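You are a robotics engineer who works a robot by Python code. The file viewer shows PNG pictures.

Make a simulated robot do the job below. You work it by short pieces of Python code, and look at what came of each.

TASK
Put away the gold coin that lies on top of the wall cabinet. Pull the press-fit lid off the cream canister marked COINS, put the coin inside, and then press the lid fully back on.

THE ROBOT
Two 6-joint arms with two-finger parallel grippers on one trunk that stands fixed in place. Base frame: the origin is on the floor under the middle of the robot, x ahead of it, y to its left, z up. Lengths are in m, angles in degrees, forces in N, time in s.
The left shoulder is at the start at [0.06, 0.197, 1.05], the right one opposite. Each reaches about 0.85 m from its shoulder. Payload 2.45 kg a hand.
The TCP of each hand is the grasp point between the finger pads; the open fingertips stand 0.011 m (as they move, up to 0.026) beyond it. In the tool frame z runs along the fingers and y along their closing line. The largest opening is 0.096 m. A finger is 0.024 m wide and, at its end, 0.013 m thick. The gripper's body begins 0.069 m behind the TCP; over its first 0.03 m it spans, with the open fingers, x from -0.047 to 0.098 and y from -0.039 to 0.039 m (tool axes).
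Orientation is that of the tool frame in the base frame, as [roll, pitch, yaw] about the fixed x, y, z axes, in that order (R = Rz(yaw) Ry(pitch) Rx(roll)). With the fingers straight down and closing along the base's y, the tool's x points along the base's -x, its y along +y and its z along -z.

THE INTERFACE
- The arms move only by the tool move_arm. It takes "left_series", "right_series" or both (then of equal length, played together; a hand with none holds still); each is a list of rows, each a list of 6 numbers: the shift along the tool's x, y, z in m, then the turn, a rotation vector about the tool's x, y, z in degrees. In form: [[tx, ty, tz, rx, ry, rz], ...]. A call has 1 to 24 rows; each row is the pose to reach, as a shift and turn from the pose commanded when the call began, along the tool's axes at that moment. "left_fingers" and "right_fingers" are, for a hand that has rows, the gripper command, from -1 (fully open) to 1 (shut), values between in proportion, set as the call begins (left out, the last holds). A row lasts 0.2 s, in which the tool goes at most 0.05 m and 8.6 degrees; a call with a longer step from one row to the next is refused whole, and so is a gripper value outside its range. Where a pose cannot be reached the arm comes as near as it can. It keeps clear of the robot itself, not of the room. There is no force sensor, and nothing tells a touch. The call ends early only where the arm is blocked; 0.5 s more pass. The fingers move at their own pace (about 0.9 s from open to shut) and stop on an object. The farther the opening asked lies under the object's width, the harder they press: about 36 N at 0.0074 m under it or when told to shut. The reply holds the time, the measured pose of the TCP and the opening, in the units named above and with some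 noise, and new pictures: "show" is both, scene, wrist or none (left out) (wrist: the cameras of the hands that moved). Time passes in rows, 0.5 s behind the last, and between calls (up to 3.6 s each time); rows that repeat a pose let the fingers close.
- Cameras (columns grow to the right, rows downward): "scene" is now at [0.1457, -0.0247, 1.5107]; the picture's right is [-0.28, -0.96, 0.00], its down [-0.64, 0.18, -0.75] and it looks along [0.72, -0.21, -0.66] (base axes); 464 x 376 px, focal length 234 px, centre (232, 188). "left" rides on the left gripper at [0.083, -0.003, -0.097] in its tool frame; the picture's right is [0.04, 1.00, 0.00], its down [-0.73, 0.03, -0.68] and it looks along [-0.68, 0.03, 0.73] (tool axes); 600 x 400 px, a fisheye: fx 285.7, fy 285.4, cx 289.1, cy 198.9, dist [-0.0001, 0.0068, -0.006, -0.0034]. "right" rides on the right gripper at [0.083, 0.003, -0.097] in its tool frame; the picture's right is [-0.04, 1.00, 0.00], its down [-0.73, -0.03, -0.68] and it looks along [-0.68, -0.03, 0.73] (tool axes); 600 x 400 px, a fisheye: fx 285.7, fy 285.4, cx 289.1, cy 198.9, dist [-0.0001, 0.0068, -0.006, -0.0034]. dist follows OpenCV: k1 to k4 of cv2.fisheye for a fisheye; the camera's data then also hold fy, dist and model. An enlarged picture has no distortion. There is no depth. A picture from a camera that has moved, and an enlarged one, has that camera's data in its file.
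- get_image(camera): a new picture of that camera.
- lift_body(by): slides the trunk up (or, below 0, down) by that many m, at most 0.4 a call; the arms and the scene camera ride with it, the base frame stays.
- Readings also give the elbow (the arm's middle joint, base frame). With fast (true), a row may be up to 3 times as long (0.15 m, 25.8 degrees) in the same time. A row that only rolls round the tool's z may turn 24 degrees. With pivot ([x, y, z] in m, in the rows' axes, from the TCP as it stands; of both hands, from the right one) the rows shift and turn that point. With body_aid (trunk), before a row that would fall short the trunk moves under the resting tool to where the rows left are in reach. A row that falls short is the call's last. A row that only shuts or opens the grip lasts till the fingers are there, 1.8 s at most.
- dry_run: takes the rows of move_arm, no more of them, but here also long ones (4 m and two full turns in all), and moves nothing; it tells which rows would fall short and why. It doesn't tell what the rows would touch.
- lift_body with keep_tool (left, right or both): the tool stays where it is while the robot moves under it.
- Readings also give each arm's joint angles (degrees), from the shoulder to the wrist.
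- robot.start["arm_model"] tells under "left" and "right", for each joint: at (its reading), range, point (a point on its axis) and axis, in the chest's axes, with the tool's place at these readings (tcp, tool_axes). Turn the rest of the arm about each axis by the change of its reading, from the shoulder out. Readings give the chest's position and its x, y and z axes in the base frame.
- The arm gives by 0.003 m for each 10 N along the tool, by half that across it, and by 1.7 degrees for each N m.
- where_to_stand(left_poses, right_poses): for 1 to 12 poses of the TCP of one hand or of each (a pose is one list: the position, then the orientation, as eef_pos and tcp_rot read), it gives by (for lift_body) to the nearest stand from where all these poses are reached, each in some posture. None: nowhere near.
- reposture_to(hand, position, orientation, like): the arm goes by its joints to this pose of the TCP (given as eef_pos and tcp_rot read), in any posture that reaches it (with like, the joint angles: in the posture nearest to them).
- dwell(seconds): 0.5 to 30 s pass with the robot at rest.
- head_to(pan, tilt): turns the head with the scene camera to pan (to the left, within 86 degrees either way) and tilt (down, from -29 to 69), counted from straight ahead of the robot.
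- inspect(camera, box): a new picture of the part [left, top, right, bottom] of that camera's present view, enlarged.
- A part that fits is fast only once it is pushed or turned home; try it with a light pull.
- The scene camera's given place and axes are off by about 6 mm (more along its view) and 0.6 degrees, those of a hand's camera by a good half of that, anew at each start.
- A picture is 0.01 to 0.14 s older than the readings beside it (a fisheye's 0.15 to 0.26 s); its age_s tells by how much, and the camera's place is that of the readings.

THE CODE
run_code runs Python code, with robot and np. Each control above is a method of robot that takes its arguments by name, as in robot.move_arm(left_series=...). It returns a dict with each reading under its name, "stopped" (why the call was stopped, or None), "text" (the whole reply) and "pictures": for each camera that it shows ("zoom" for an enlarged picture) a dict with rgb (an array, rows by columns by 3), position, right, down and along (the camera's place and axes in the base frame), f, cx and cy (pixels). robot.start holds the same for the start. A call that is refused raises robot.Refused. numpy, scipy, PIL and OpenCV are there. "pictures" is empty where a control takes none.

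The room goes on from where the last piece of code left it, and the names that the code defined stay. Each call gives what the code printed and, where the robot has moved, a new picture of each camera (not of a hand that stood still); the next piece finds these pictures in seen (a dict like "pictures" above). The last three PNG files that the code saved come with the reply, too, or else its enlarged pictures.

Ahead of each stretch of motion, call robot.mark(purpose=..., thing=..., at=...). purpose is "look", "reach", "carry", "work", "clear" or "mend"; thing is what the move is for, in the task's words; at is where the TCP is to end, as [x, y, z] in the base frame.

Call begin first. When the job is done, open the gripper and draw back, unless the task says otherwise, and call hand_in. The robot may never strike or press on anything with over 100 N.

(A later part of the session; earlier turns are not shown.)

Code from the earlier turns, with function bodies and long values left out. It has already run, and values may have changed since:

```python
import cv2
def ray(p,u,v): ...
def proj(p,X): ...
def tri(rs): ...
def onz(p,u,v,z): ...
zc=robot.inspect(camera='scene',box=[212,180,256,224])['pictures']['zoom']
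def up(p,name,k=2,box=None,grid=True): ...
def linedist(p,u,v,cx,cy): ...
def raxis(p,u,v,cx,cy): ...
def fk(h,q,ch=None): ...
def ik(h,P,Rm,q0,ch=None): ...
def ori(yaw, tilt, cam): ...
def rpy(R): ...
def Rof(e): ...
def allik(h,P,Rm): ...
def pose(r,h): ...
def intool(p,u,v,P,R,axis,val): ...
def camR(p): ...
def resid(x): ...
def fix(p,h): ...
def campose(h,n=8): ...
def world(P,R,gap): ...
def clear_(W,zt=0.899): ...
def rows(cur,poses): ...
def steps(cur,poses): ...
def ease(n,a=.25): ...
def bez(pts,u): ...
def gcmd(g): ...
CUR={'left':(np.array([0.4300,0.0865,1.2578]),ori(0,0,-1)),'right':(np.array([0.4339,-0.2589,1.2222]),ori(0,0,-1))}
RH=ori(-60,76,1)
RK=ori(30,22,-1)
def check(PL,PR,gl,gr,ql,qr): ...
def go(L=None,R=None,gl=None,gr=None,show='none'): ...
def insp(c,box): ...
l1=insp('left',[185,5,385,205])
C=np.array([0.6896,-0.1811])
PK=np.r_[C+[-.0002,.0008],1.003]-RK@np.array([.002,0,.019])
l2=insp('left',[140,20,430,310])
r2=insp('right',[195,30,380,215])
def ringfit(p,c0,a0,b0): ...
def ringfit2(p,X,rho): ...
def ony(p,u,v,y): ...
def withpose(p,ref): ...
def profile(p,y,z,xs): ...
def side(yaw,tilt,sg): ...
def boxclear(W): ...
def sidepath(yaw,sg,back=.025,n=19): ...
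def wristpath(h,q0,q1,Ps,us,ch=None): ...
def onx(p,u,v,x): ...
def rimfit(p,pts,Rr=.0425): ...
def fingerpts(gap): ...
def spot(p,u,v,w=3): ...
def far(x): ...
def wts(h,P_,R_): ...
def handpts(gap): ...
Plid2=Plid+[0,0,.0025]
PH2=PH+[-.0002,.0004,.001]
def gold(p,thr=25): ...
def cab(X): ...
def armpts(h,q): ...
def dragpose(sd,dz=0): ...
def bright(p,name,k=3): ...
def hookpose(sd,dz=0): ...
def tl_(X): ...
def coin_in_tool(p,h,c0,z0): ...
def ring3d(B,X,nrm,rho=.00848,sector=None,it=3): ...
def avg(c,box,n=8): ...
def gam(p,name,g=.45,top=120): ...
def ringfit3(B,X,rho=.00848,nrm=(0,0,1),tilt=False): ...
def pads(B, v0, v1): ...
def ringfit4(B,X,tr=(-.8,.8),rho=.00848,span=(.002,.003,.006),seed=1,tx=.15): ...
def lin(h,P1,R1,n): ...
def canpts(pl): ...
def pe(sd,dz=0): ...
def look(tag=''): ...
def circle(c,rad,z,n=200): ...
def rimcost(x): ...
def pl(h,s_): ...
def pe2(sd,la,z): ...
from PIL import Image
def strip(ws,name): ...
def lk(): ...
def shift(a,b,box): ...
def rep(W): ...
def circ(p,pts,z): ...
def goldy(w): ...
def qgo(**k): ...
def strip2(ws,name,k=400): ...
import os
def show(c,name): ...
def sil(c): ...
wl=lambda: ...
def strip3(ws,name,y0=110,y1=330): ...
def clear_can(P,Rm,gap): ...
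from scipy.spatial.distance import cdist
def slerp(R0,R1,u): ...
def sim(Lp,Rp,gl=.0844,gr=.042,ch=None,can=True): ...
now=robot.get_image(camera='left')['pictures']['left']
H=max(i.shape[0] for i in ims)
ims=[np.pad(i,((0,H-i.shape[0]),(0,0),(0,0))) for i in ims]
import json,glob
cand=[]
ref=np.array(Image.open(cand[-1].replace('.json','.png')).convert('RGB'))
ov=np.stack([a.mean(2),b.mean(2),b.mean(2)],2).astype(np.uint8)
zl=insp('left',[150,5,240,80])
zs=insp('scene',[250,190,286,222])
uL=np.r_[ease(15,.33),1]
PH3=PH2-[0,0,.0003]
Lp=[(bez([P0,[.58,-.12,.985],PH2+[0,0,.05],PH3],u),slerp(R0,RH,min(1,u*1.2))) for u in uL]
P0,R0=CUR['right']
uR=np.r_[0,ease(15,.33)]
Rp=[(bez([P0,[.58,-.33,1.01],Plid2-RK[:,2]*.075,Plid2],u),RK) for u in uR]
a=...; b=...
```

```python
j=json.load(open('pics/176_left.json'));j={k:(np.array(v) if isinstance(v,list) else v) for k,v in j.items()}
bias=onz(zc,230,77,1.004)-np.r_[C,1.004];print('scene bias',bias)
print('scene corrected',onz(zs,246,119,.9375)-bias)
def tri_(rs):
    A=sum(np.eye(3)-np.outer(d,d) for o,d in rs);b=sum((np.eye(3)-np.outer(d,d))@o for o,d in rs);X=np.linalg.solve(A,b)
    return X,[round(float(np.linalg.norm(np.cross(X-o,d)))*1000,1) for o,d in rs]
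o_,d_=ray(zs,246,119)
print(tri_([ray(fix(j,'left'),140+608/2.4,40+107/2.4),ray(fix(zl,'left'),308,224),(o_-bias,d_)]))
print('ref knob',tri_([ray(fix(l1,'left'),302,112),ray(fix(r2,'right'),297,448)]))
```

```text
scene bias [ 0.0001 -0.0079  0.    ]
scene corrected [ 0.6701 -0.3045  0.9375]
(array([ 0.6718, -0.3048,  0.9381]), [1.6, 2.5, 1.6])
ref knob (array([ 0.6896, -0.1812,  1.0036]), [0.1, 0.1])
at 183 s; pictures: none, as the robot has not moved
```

```python
Pg=Plid2+[-.0006,-.0006,0]
P0,R0=CUR['right'];Rp=[(bez([P0,[.58,-.33,1.01],Pg-RK[:,2]*.075,Pg],u),RK) for u in uR]
robot.mark(purpose='carry',thing='canister marked COINS',at=PH3.tolist())
r=go(L=Lp,R=Rp)
jr=json.load(open('pics/034_zoom.json')) if os.path.exists('pics/034_zoom.json') else None
def tool_cam(p,h): return coin_in_tool(p,h,0,0)
def rewarp(src,dst,h):
    # resample picture src into the view of dst (both from hand h's camera)
    A=tool_cam(src,h);D=tool_cam(dst,h);Hh,Ww=dst['rgb'].shape[:2]
    u,v=np.meshgrid(np.arange(Ww),np.arange(Hh))
    d=D['along']+((u-D['cx'])/D['f'])[...,None]*D['right']+((v-D['cy'])/D['f'])[...,None]*D['down']
    uv=proj(A,A['position']+d.reshape(-1,3)).reshape(Hh,Ww,2).astype(np.float32)
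    return cv2.remap(np.asarray(src['rgb'],np.float32),uv[...,0],uv[...,1],cv2.INTER_LINEAR)
for nm,p,h in (('r2',r2,'right'),('l2',l2,'left')): print(nm,p['cx'],p['cy'],p['f'])
```

```text
stopped None t 187.7 chest [0.0005, 0.0007, 1.0477]
left [ 0.6878 -0.1769  0.9407] err [-0.1446  1.5791  2.7742] rot [-0.27  0.06 -0.08] gap 0.0844 [-16.9, 71.1, 0.0, 67.5, 106.7, 34.2, 36.3]
right [ 0.6681 -0.3066  0.9574] err [ 0.7 -1.   2.2] rot [ 0.   0.  -0.2] gap 0.042 [10.8, 45.0, 0.0, 62.5, -5.7, 52.3, -41.3]
r2 305.5 551.4 782.2
l2 310.4 382.3 457.4
at 188 s; pictures: scene, right, left
```

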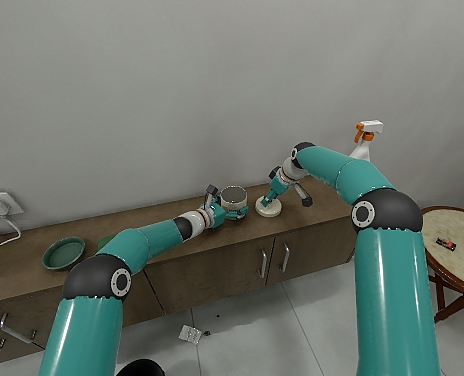

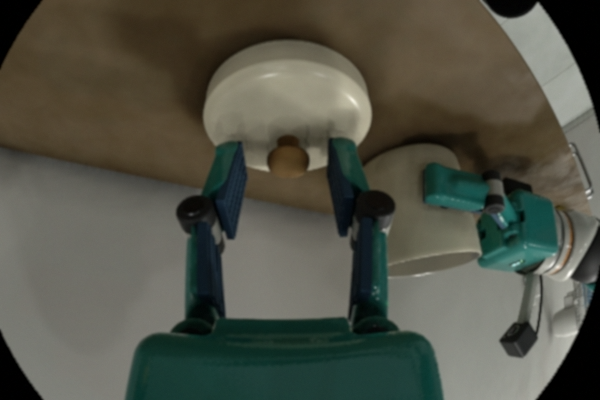

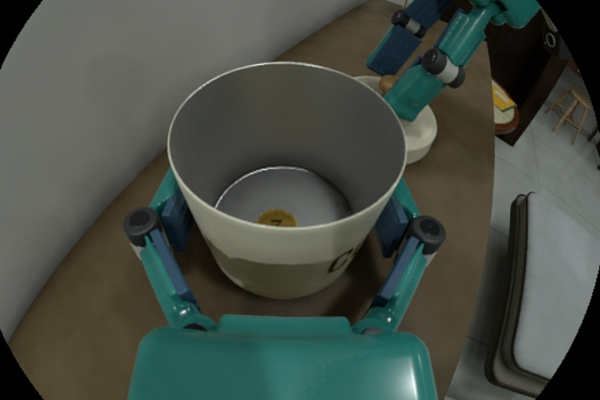

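```python
def toref(p,ref):
    k=ref['f']/p['f'];M=np.array([[k,0,ref['cx']-k*p['cx']],[0,k,ref['cy']-k*p['cy']]])
    return cv2.warpAffine(np.asarray(p['rgb'],np.float32),M,ref['rgb'].shape[1::-1],flags=cv2.INTER_CUBIC)
def edges(im):
    g=cv2.GaussianBlur(np.log(np.asarray(im,np.float32)+10),(0,0),1.3);e=np.hypot(cv2.Sobel(g,cv2.CV_32F,1,0),cv2.Sobel(g,cv2.CV_32F,0,1)).max(2);return np.clip(e*900,0,255)
def overlay(p,ref,name):
    a=toref(p,ref);e0,e1=edges(ref['rgb']),edges(a)
    Image.fromarray(np.concatenate([np.clip(a*1.3,0,255),np.stack([e0,e1,e1],2)],1).astype(np.uint8)).save(name);return a
RB=[190,20,390,200]
p=insp('right',RB);print(p['f'],p['cx'],p['cy']);a=overlay(p,r2,'a.png')
```

```text
705.5 296.9 567.3
code136:6: RuntimeWarning: invalid value encountered in log
  g=cv2.GaussianBlur(np.log(np.asarray(im,np.float32)+10),(0,0),1.3);e=np.hypot(cv2.Sobel(g,cv2.CV_32F,1,0),cv2.Sobel(g,cv2.CV_32F,0,1)).max(2);return np.clip(e*900,0,255)
code136:9: RuntimeWarning: invalid value encountered in cast
  Image.fromarray(np.concatenate([np.clip(a*1.3,0,255),np.stack([e0,e1,e1],2)],1).astype(np.uint8)).save(name);return a
at 188 s; pictures: a.png
```

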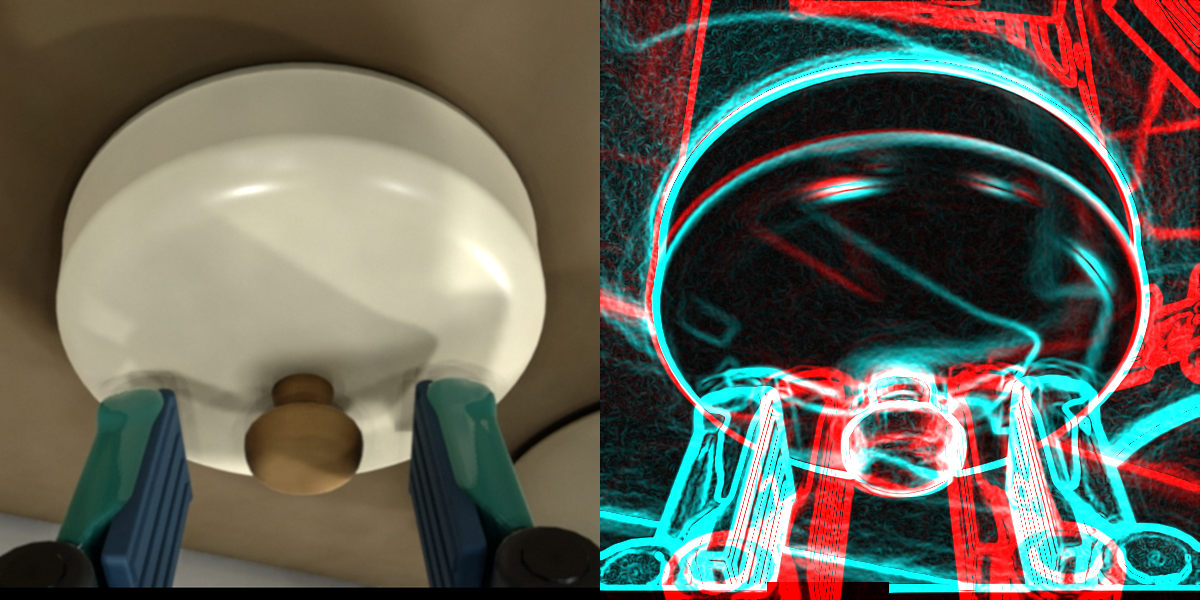

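```python
robot.mark(purpose='reach',thing='lid',at=Pg.tolist())
r=go(R=[(Pg,RK)]*4,gr=1)
Ph=PK+[0,0,.021]
path=[(bez([Pg,Pg+[0,0,.10],Pg+[.004,.02,.125],Ph+[0,0,.04],Ph],u),RK) for u in ease(13,.33)]
def lidclear(P):
    c=P+[.0048,.0017,-.0535];dd=np.hypot(*(c[:2]-C))-.046-.043;return round(float(np.hypot(max(dd,0),max(c[2]-.981,0)))*1000,1)
print(steps(CUR['right'],path),[lidclear(P) for P,_ in path])
if .018<r['right_finger_gap']<.023 and min(lidclear(P) for P,_ in path)>5:
    robot.mark(purpose='carry',thing='lid',at=Ph.tolist())
    r=go(R=path+[path[-1]])
    pr=insp('right',[180,0,400,200]);overlay(pr,r2,'a.png')
    plf=insp('left',[110,0,480,330]);overlay(plf,l2,'b.png')
```

```text
stopped None t 189.0 chest [0.0006, 0.0007, 1.0477]
left [ 0.6884 -0.1784  0.9403] err [0.4554 0.0791 2.3742] rot [-0.18  0.12 -0.18] gap 0.0844 [-17.0, 71.1, 0.0, 67.5, 106.7, 34.1, 36.3]
right [ 0.6679 -0.307   0.9572] err [ 0.5 -1.4  2. ] rot [ 0.11  0.18 -0.13] gap 0.0208 [10.8, 45.0, 0.0, 62.4, -5.7, 52.5, -41.4]
(np.float64(0.02545419774125423), np.float64(0.0)) [35.0, 34.6, 32.9, 27.5, 18.8, 24.9, 33.1, 35.0, 31.1, 23.6, 15.7, 10.0, 7.9]
stopped None t 192.0 chest [0.0007, 0.0006, 1.0477]
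left [ 0.6886 -0.1784  0.9402] err [0.6554 0.0791 2.2742] rot [-0.17  0.09  0.12] gap 0.0844 [-17.0, 71.1, 0.0, 67.5, 106.7, 34.1, 36.3]
right [ 0.6862 -0.1832  1.0439] err [ 1.358  -0.2684  1.5343] rot [ 0.11  0.18 -0.13] gap 0.0208 [-4.5, 46.4, 0.0, 51.8, -10.7, 63.9, -25.5]
at 192 s; pictures: scene, right, a.png, b.png
```

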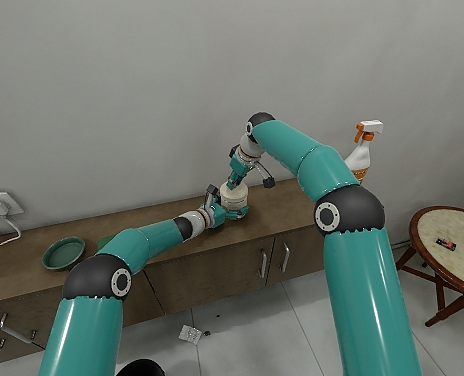

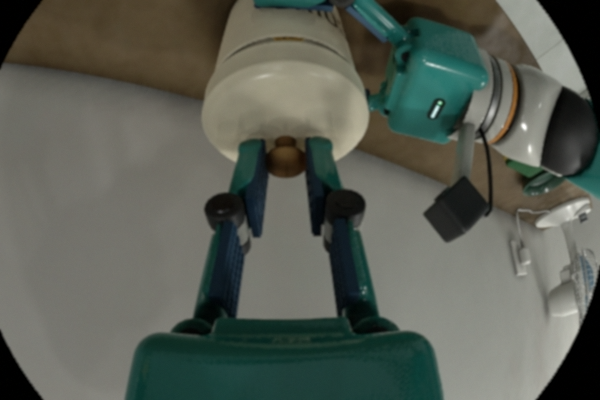

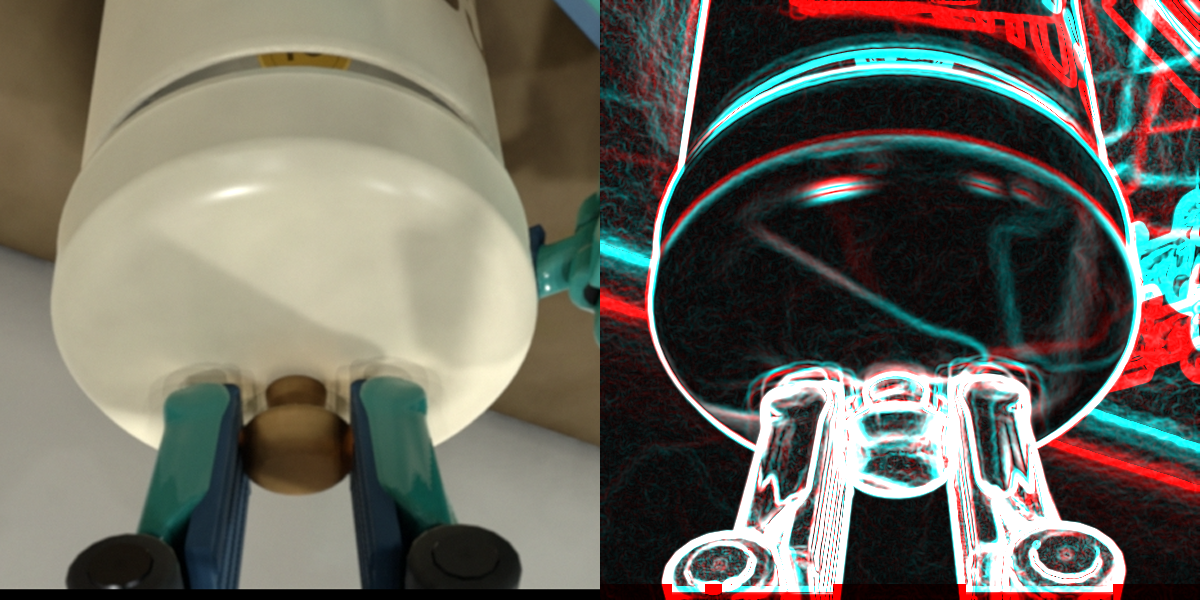

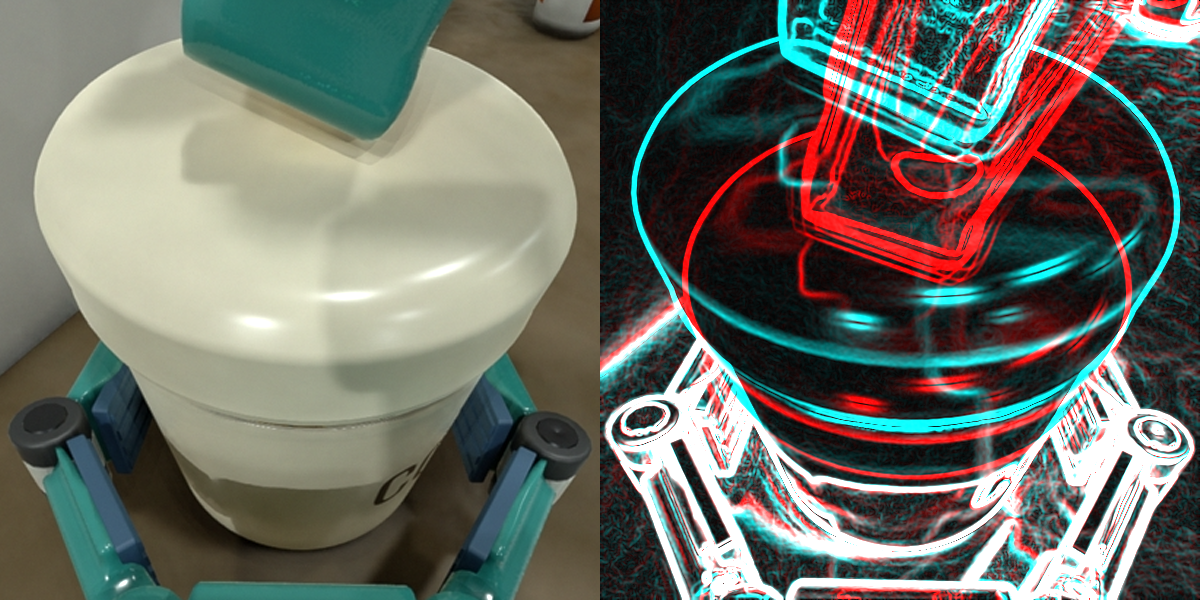

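```python
Pp=PK+[0,0,-.005]
robot.mark(purpose='work',thing='lid',at=Pp.tolist())
r=go(R=[(Ph+(Pp-Ph)*u,RK) for u in ease(9,.25)]+[(Pp,RK)])
pr=insp('right',[180,0,400,200]);overlay(pr,r2,'a.png')
plf=insp('left',[110,0,480,330]);overlay(plf,l2,'b.png')
```

```text
stopped None t 194.0 chest [0.0004, 0.0007, 1.0478]
left [ 0.6883 -0.1782  0.9387] err [0.3554 0.2791 0.7742] rot [-0.13  0.03 -0.09] gap 0.0844 [-16.9, 71.3, 0.0, 67.3, 106.8, 34.1, 36.1]
right [ 0.6848 -0.1833  1.0229] err [-0.042  -0.3684  6.5343] rot [ 0.16  0.09 -0.03] gap 0.0208 [-3.7, 46.4, 0.0, 55.9, -10.7, 59.5, -25.6]
at 194 s; pictures: scene, right, a.png, b.png
```

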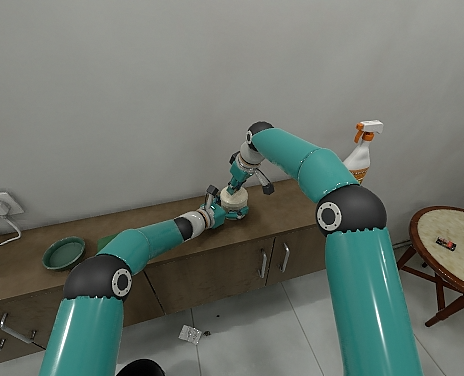

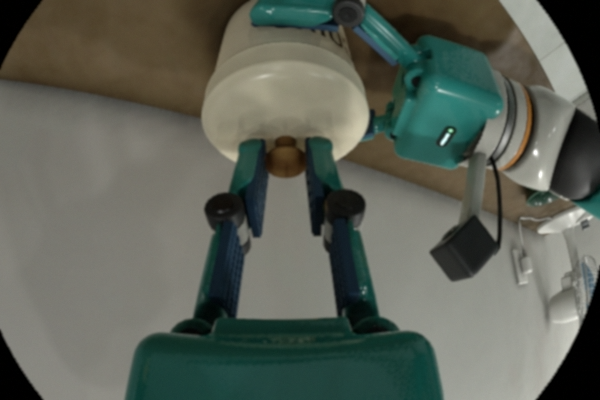

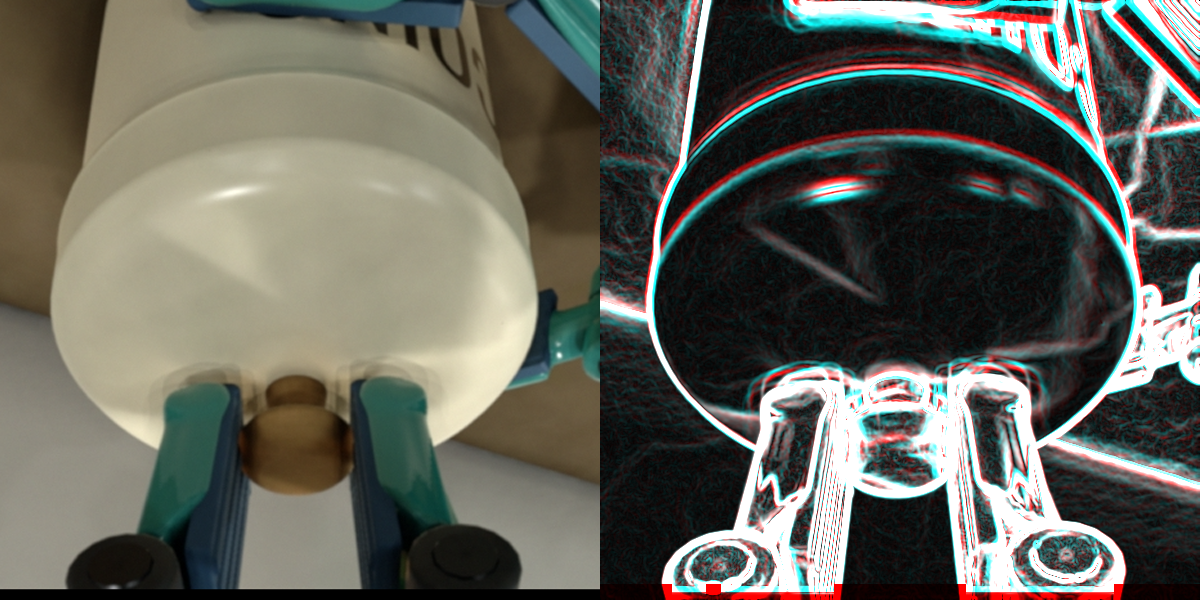

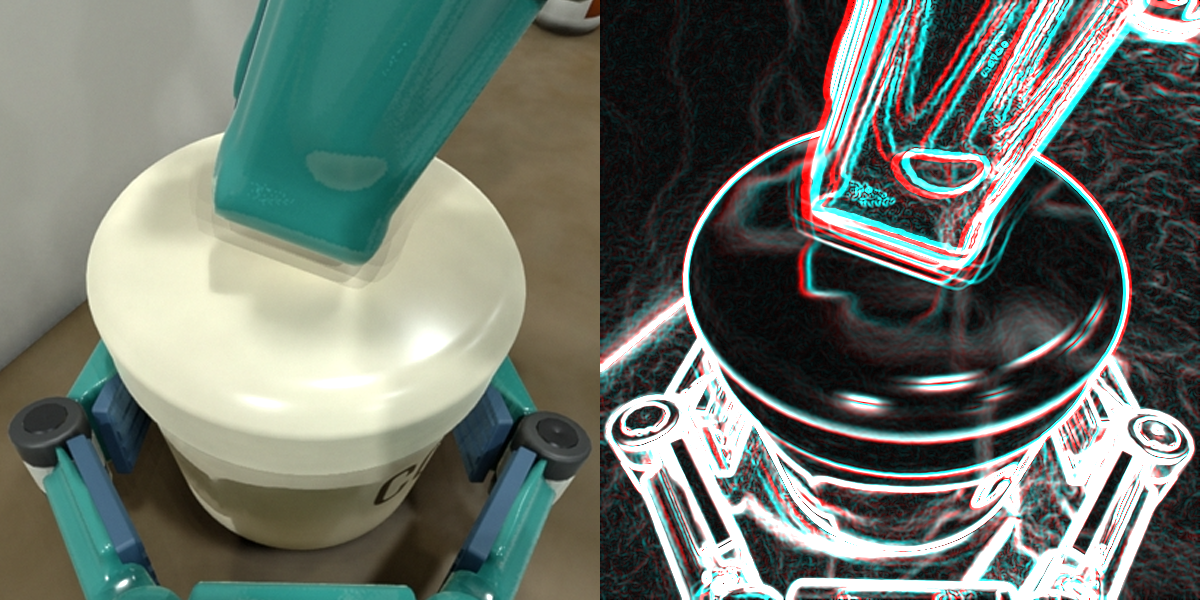

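```python
Pq=PK+[0,0,-.0115]
robot.mark(purpose='work',thing='lid',at=Pq.tolist())
r=go(R=[(Pp+(Pq-Pp)*u,RK) for u in (.3,.7,1,1,1)])
LB=[110,0,480,330]
p_press=insp('left',LB);pr_press=insp('right',[180,0,400,200])
Pt=PK+[0,0,.0022]
r=go(R=[(Pq+(Pt-Pq)*u,RK) for u in (.3,.65,.9,1,1,1)])
p_pull=insp('left',LB);pr_pull=insp('right',[180,0,400,200])
def skirt(p):
    a=cv2.GaussianBlur(toref(p,l2).mean(2),(0,0),1);out=[]
    for x0,x1,y0,y1 in ((290,320,455,485),(290,320,530,565)):
        g=np.abs(np.gradient(a[y0:y1,x0:x1].mean(1)));k=np.argmax(g[1:-1])+1;out.append(round(y0+k+(g[k+1]-g[k-1])/(2*(2*g[k]-g[k-1]-g[k+1])),2))
    row=a[275:290].mean(0)
    for x0,x1 in ((70,100),(512,545)):
        g=np.abs(np.gradient(row[x0:x1]));k=np.argmax(g[1:-1])+1;out.append(round(x0+k+(g[k+1]-g[k-1])/(2*(2*g[k]-g[k-1]-g[k+1])),2))
    return [float(o) for o in out]
for n,p in (('ref',l2),('16N',plf),('press',p_press),('pull',p_pull)): print(n,skirt(p))
overlay(p_pull,l2,'a.png');overlay(pr_pull,r2,'b.png')
```

```text
stopped None t 195.1 chest [-0.0, 0.0009, 1.0478]
left [ 0.6883 -0.1782  0.9387] err [0.3554 0.2791 0.7742] rot [-0.13  0.03 -0.09] gap 0.0844 [-16.9, 71.4, 0.0, 67.1, 106.7, 34.1, 36.2]
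right [ 0.6846 -0.1834  1.0228] err [-0.242  -0.4684 12.9343] rot [ 0.33 -0.39 -0.26] gap 0.0208 [-3.5, 46.0, 0.0, 56.9, -10.6, 58.5, -25.6]
stopped None t 196.4 chest [0.0006, 0.0006, 1.0477]
left [ 0.6891 -0.178   0.9421] err [1.1554 0.4791 4.1742] rot [-0.23  0.2  -0.06] gap 0.0844 [-17.0, 71.0, 0.0, 67.4, 106.6, 34.1, 36.7]
right [ 0.685  -0.1844  1.0264] err [ 0.158  -1.4684  2.8343] rot [ 0.08  0.05 -0.06] gap 0.0208 [-3.8, 46.3, 0.0, 55.4, -10.8, 60.2, -25.5]
ref [476.43, 548.85, 84.79, 527.92]
16N [474.5, 548.54, 85.96, 524.99]
press [474.5, 548.54, 85.96, 524.94]
pull [474.21, 548.92, 85.5, 527.04]
at 196 s; pictures: scene, right, left, a.png, b.png
```

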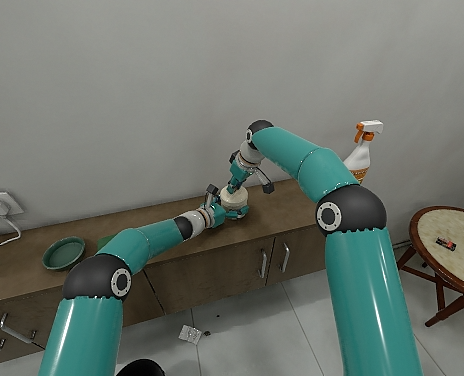

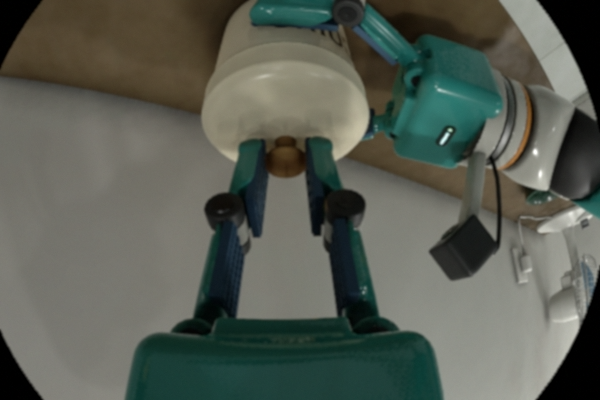

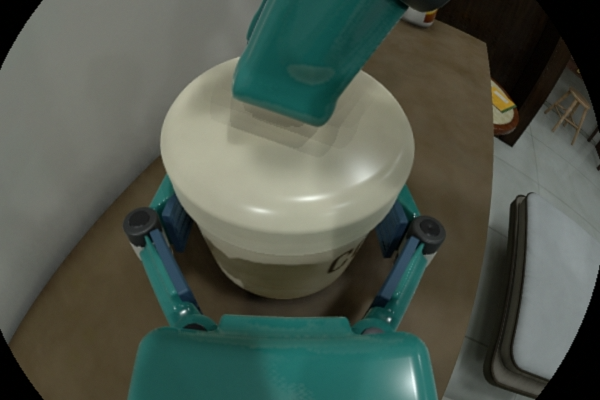

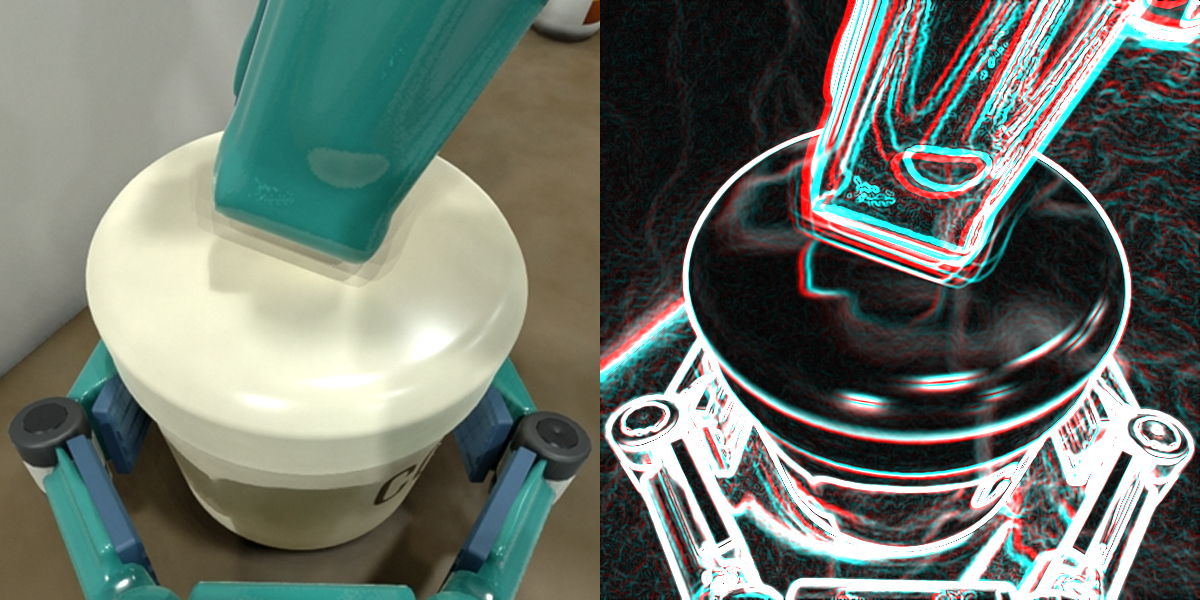

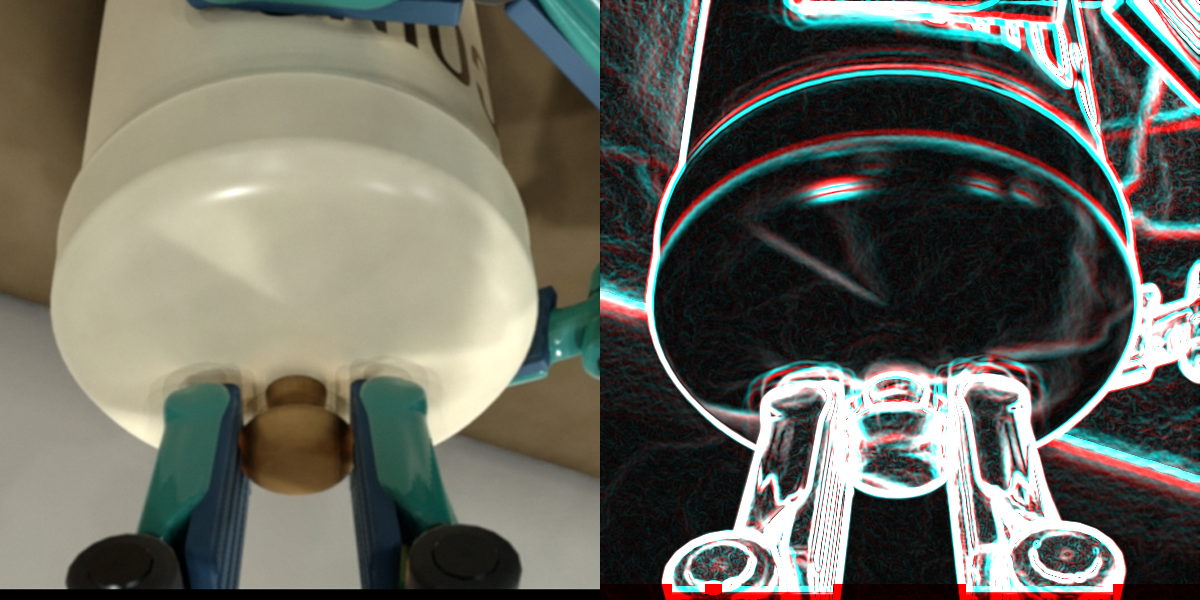

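```python
Ps=PK+[0,0,-.003];PL0=PH2-[0,0,.0015]
robot.mark(purpose='carry',thing='canister marked COINS',at=PL0.tolist())
r=go(L=[(PH3+(PL0-PH3)*u,RH) for u in (.5,1,1)],R=[(Pt+(Ps-Pt)*u,RK) for u in (.5,1,1)])
print('seat',skirt(insp('left',LB)))
PLe=np.array([.575,-.02,.995]);PRe=np.array([.59,-.28,1.11])
uu=np.r_[[0]*3,ease(10,.35)]
Lp=[(bez([PL0,PL0-RH[:,2]*.08,PL0-RH[:,2]*.14,PLe],u),RH) for u in uu]
Rp=[(bez([Ps,Ps-RK[:,2]*.05+[0,0,.01],Ps+[-.04,-.04,.085],PRe],u),RK) for u in uu]
Rp[1]=(PK+[0,0,-.001],RK);Rp[2]=(PK,RK);Rp[3]=(Rp[3][0]+[0,0,.002],RK)
print(steps(CUR['left'],Lp),steps(CUR['right'],Rp))
def canclear(X):
    rr=np.hypot(*(X[:,:2]-C).T);rad=np.where(X[:,2]>.966,.046,.043);return round(float(np.hypot(np.maximum(rr-rad,0),np.maximum(X[:,2]-.99,0)).min())*1000,1)
print([canclear(world(*a,.096)) for a in Lp],[round(cdist(world(*a,.096),world(*b,.045)).min(),3) for a,b in zip(Lp,Rp)])
d=robot.dry_run(left_series=rows(CUR['left'],Lp),right_series=rows(CUR['right'],Rp));print(d['text'][:300])
if 'every row is in reach' in d['text']:
    robot.mark(purpose='clear',thing='canister marked COINS',at=PLe.tolist())
    r=go(L=Lp,R=Rp,gl=-1,gr=gcmd(.05))
    zs2=insp('scene',[208,168,262,222]);a=toref(zs2,zc);e0,e1=edges(zc['rgb']),edges(np.clip(a,0,255))
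    Image.fromarray(cv2.resize(np.concatenate([np.clip(a,0,255),np.stack([e0,e1,e1],2)],1).astype(np.uint8),None,fx=1.6,fy=1.6,interpolation=cv2.INTER_CUBIC)).save('a.png')
```

```text
stopped None t 197.1 chest [0.0004, 0.0006, 1.0478]
left [ 0.688 -0.178  0.939] err [0.0554 0.4791 2.2742] rot [-0.29  0.11  0.03] gap 0.0844 [-16.9, 71.3, 0.0, 67.2, 106.6, 34.2, 36.4]
right [ 0.6855 -0.1839  1.0241] err [ 0.658  -0.9684  5.7343] rot [ 0.08  0.05 -0.16] gap 0.0208 [-3.7, 46.4, 0.0, 55.8, -10.8, 59.6, -25.5]
seat [474.21, 548.56, 85.43, 526.98]
(np.float64(0.032330847627975015), np.float64(0.0)) (np.float64(0.0281360998875592), np.float64(0.0))
[4.9, 4.9, 4.9, 4.9, 6.9, 18.0, 40.7, 62.7, 87.8, 112.7, 130.6, 141.6, 145.2] [np.float64(0.017), np.float64(0.017), np.float64(0.017), np.float64(0.022), np.float64(0.037), np.float64(0.063), np.float64(0.085), np.float64(0.109), np.float64(0.137), np.float64(0.168), np.float64(0.192), np.float64(0.206), np.float64(0.211)]
every row is in reach
stopped None t 200.9 chest [0.0002, 0.0006, 1.0477]
left [ 0.5738 -0.0194  0.9969] err [-1.2  0.6  1.9] rot [-0.31  0.13 -0.17] gap 0.0959 [-4.2, 40.9, 0.0, 111.9, 109.6, 45.5, 18.9]
right [ 0.5894 -0.2806  1.1135] err [-0.6 -0.6  3.5] rot [ 0.16  0.09 -0.13] gap 0.0501 [3.1, 24.2, 0.0, 71.5, -7.8, 64.9, -34.2]
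at 201 s; pictures: scene, right, left, a.png
```

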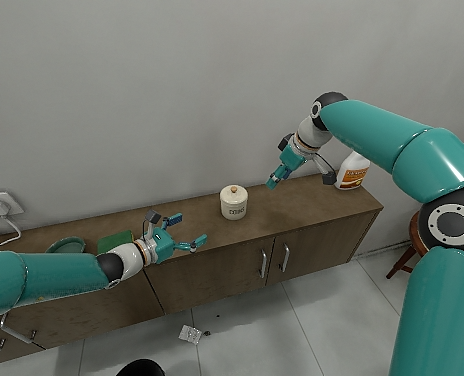

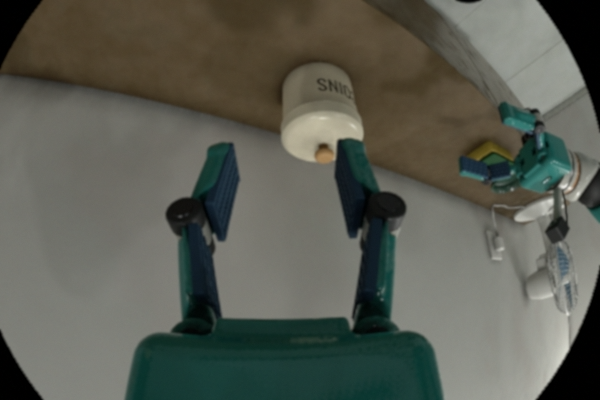

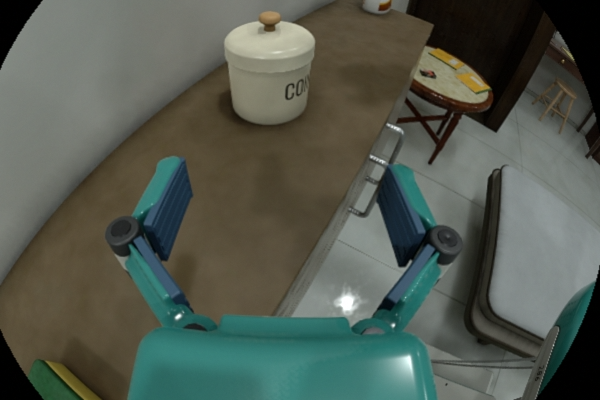

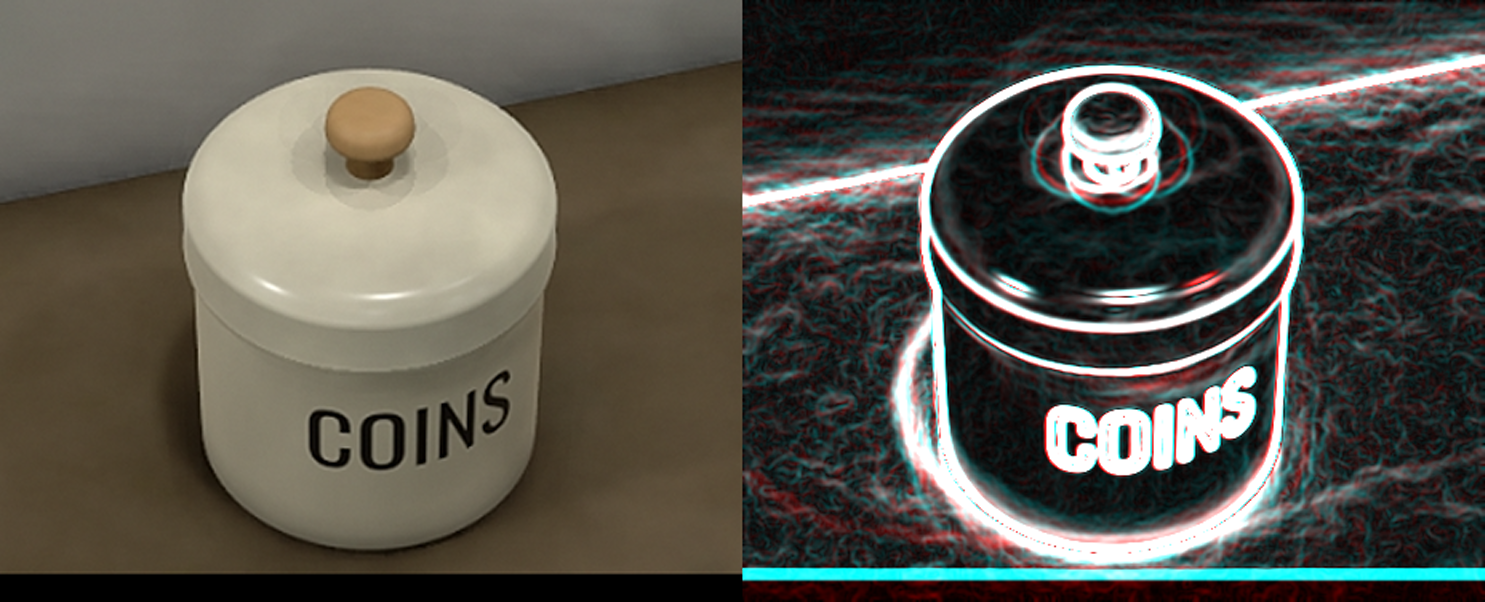

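```python
s0=robot.start['pictures']['scene']['rgb'];s1=robot.get_image(camera='scene')['pictures']['scene']['rgb']
Image.fromarray(cv2.resize(np.concatenate([s0,s1],1),None,fx=1.7,fy=1.7,interpolation=cv2.INTER_CUBIC)).save('a.png')
```

```text
at 201 s; pictures: a.png
```

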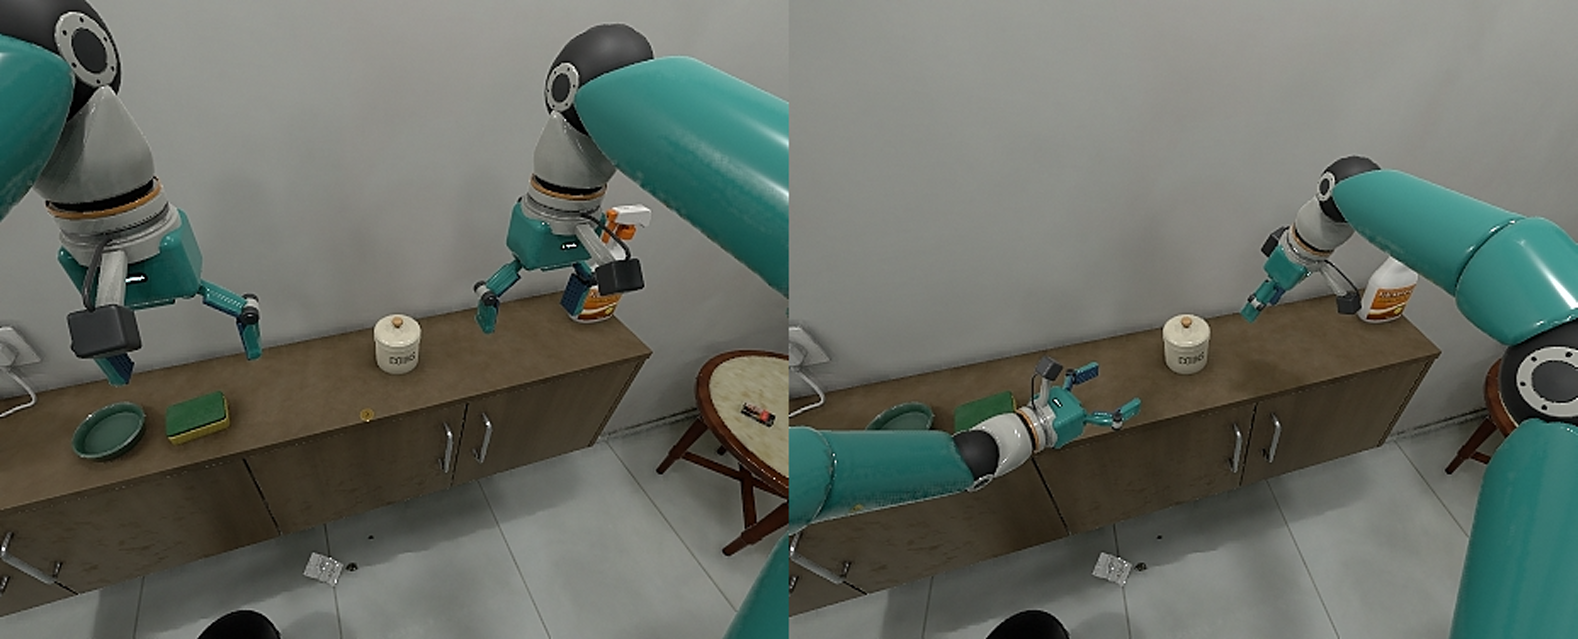

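Request:
hand_in()

```text
Handed in.
```

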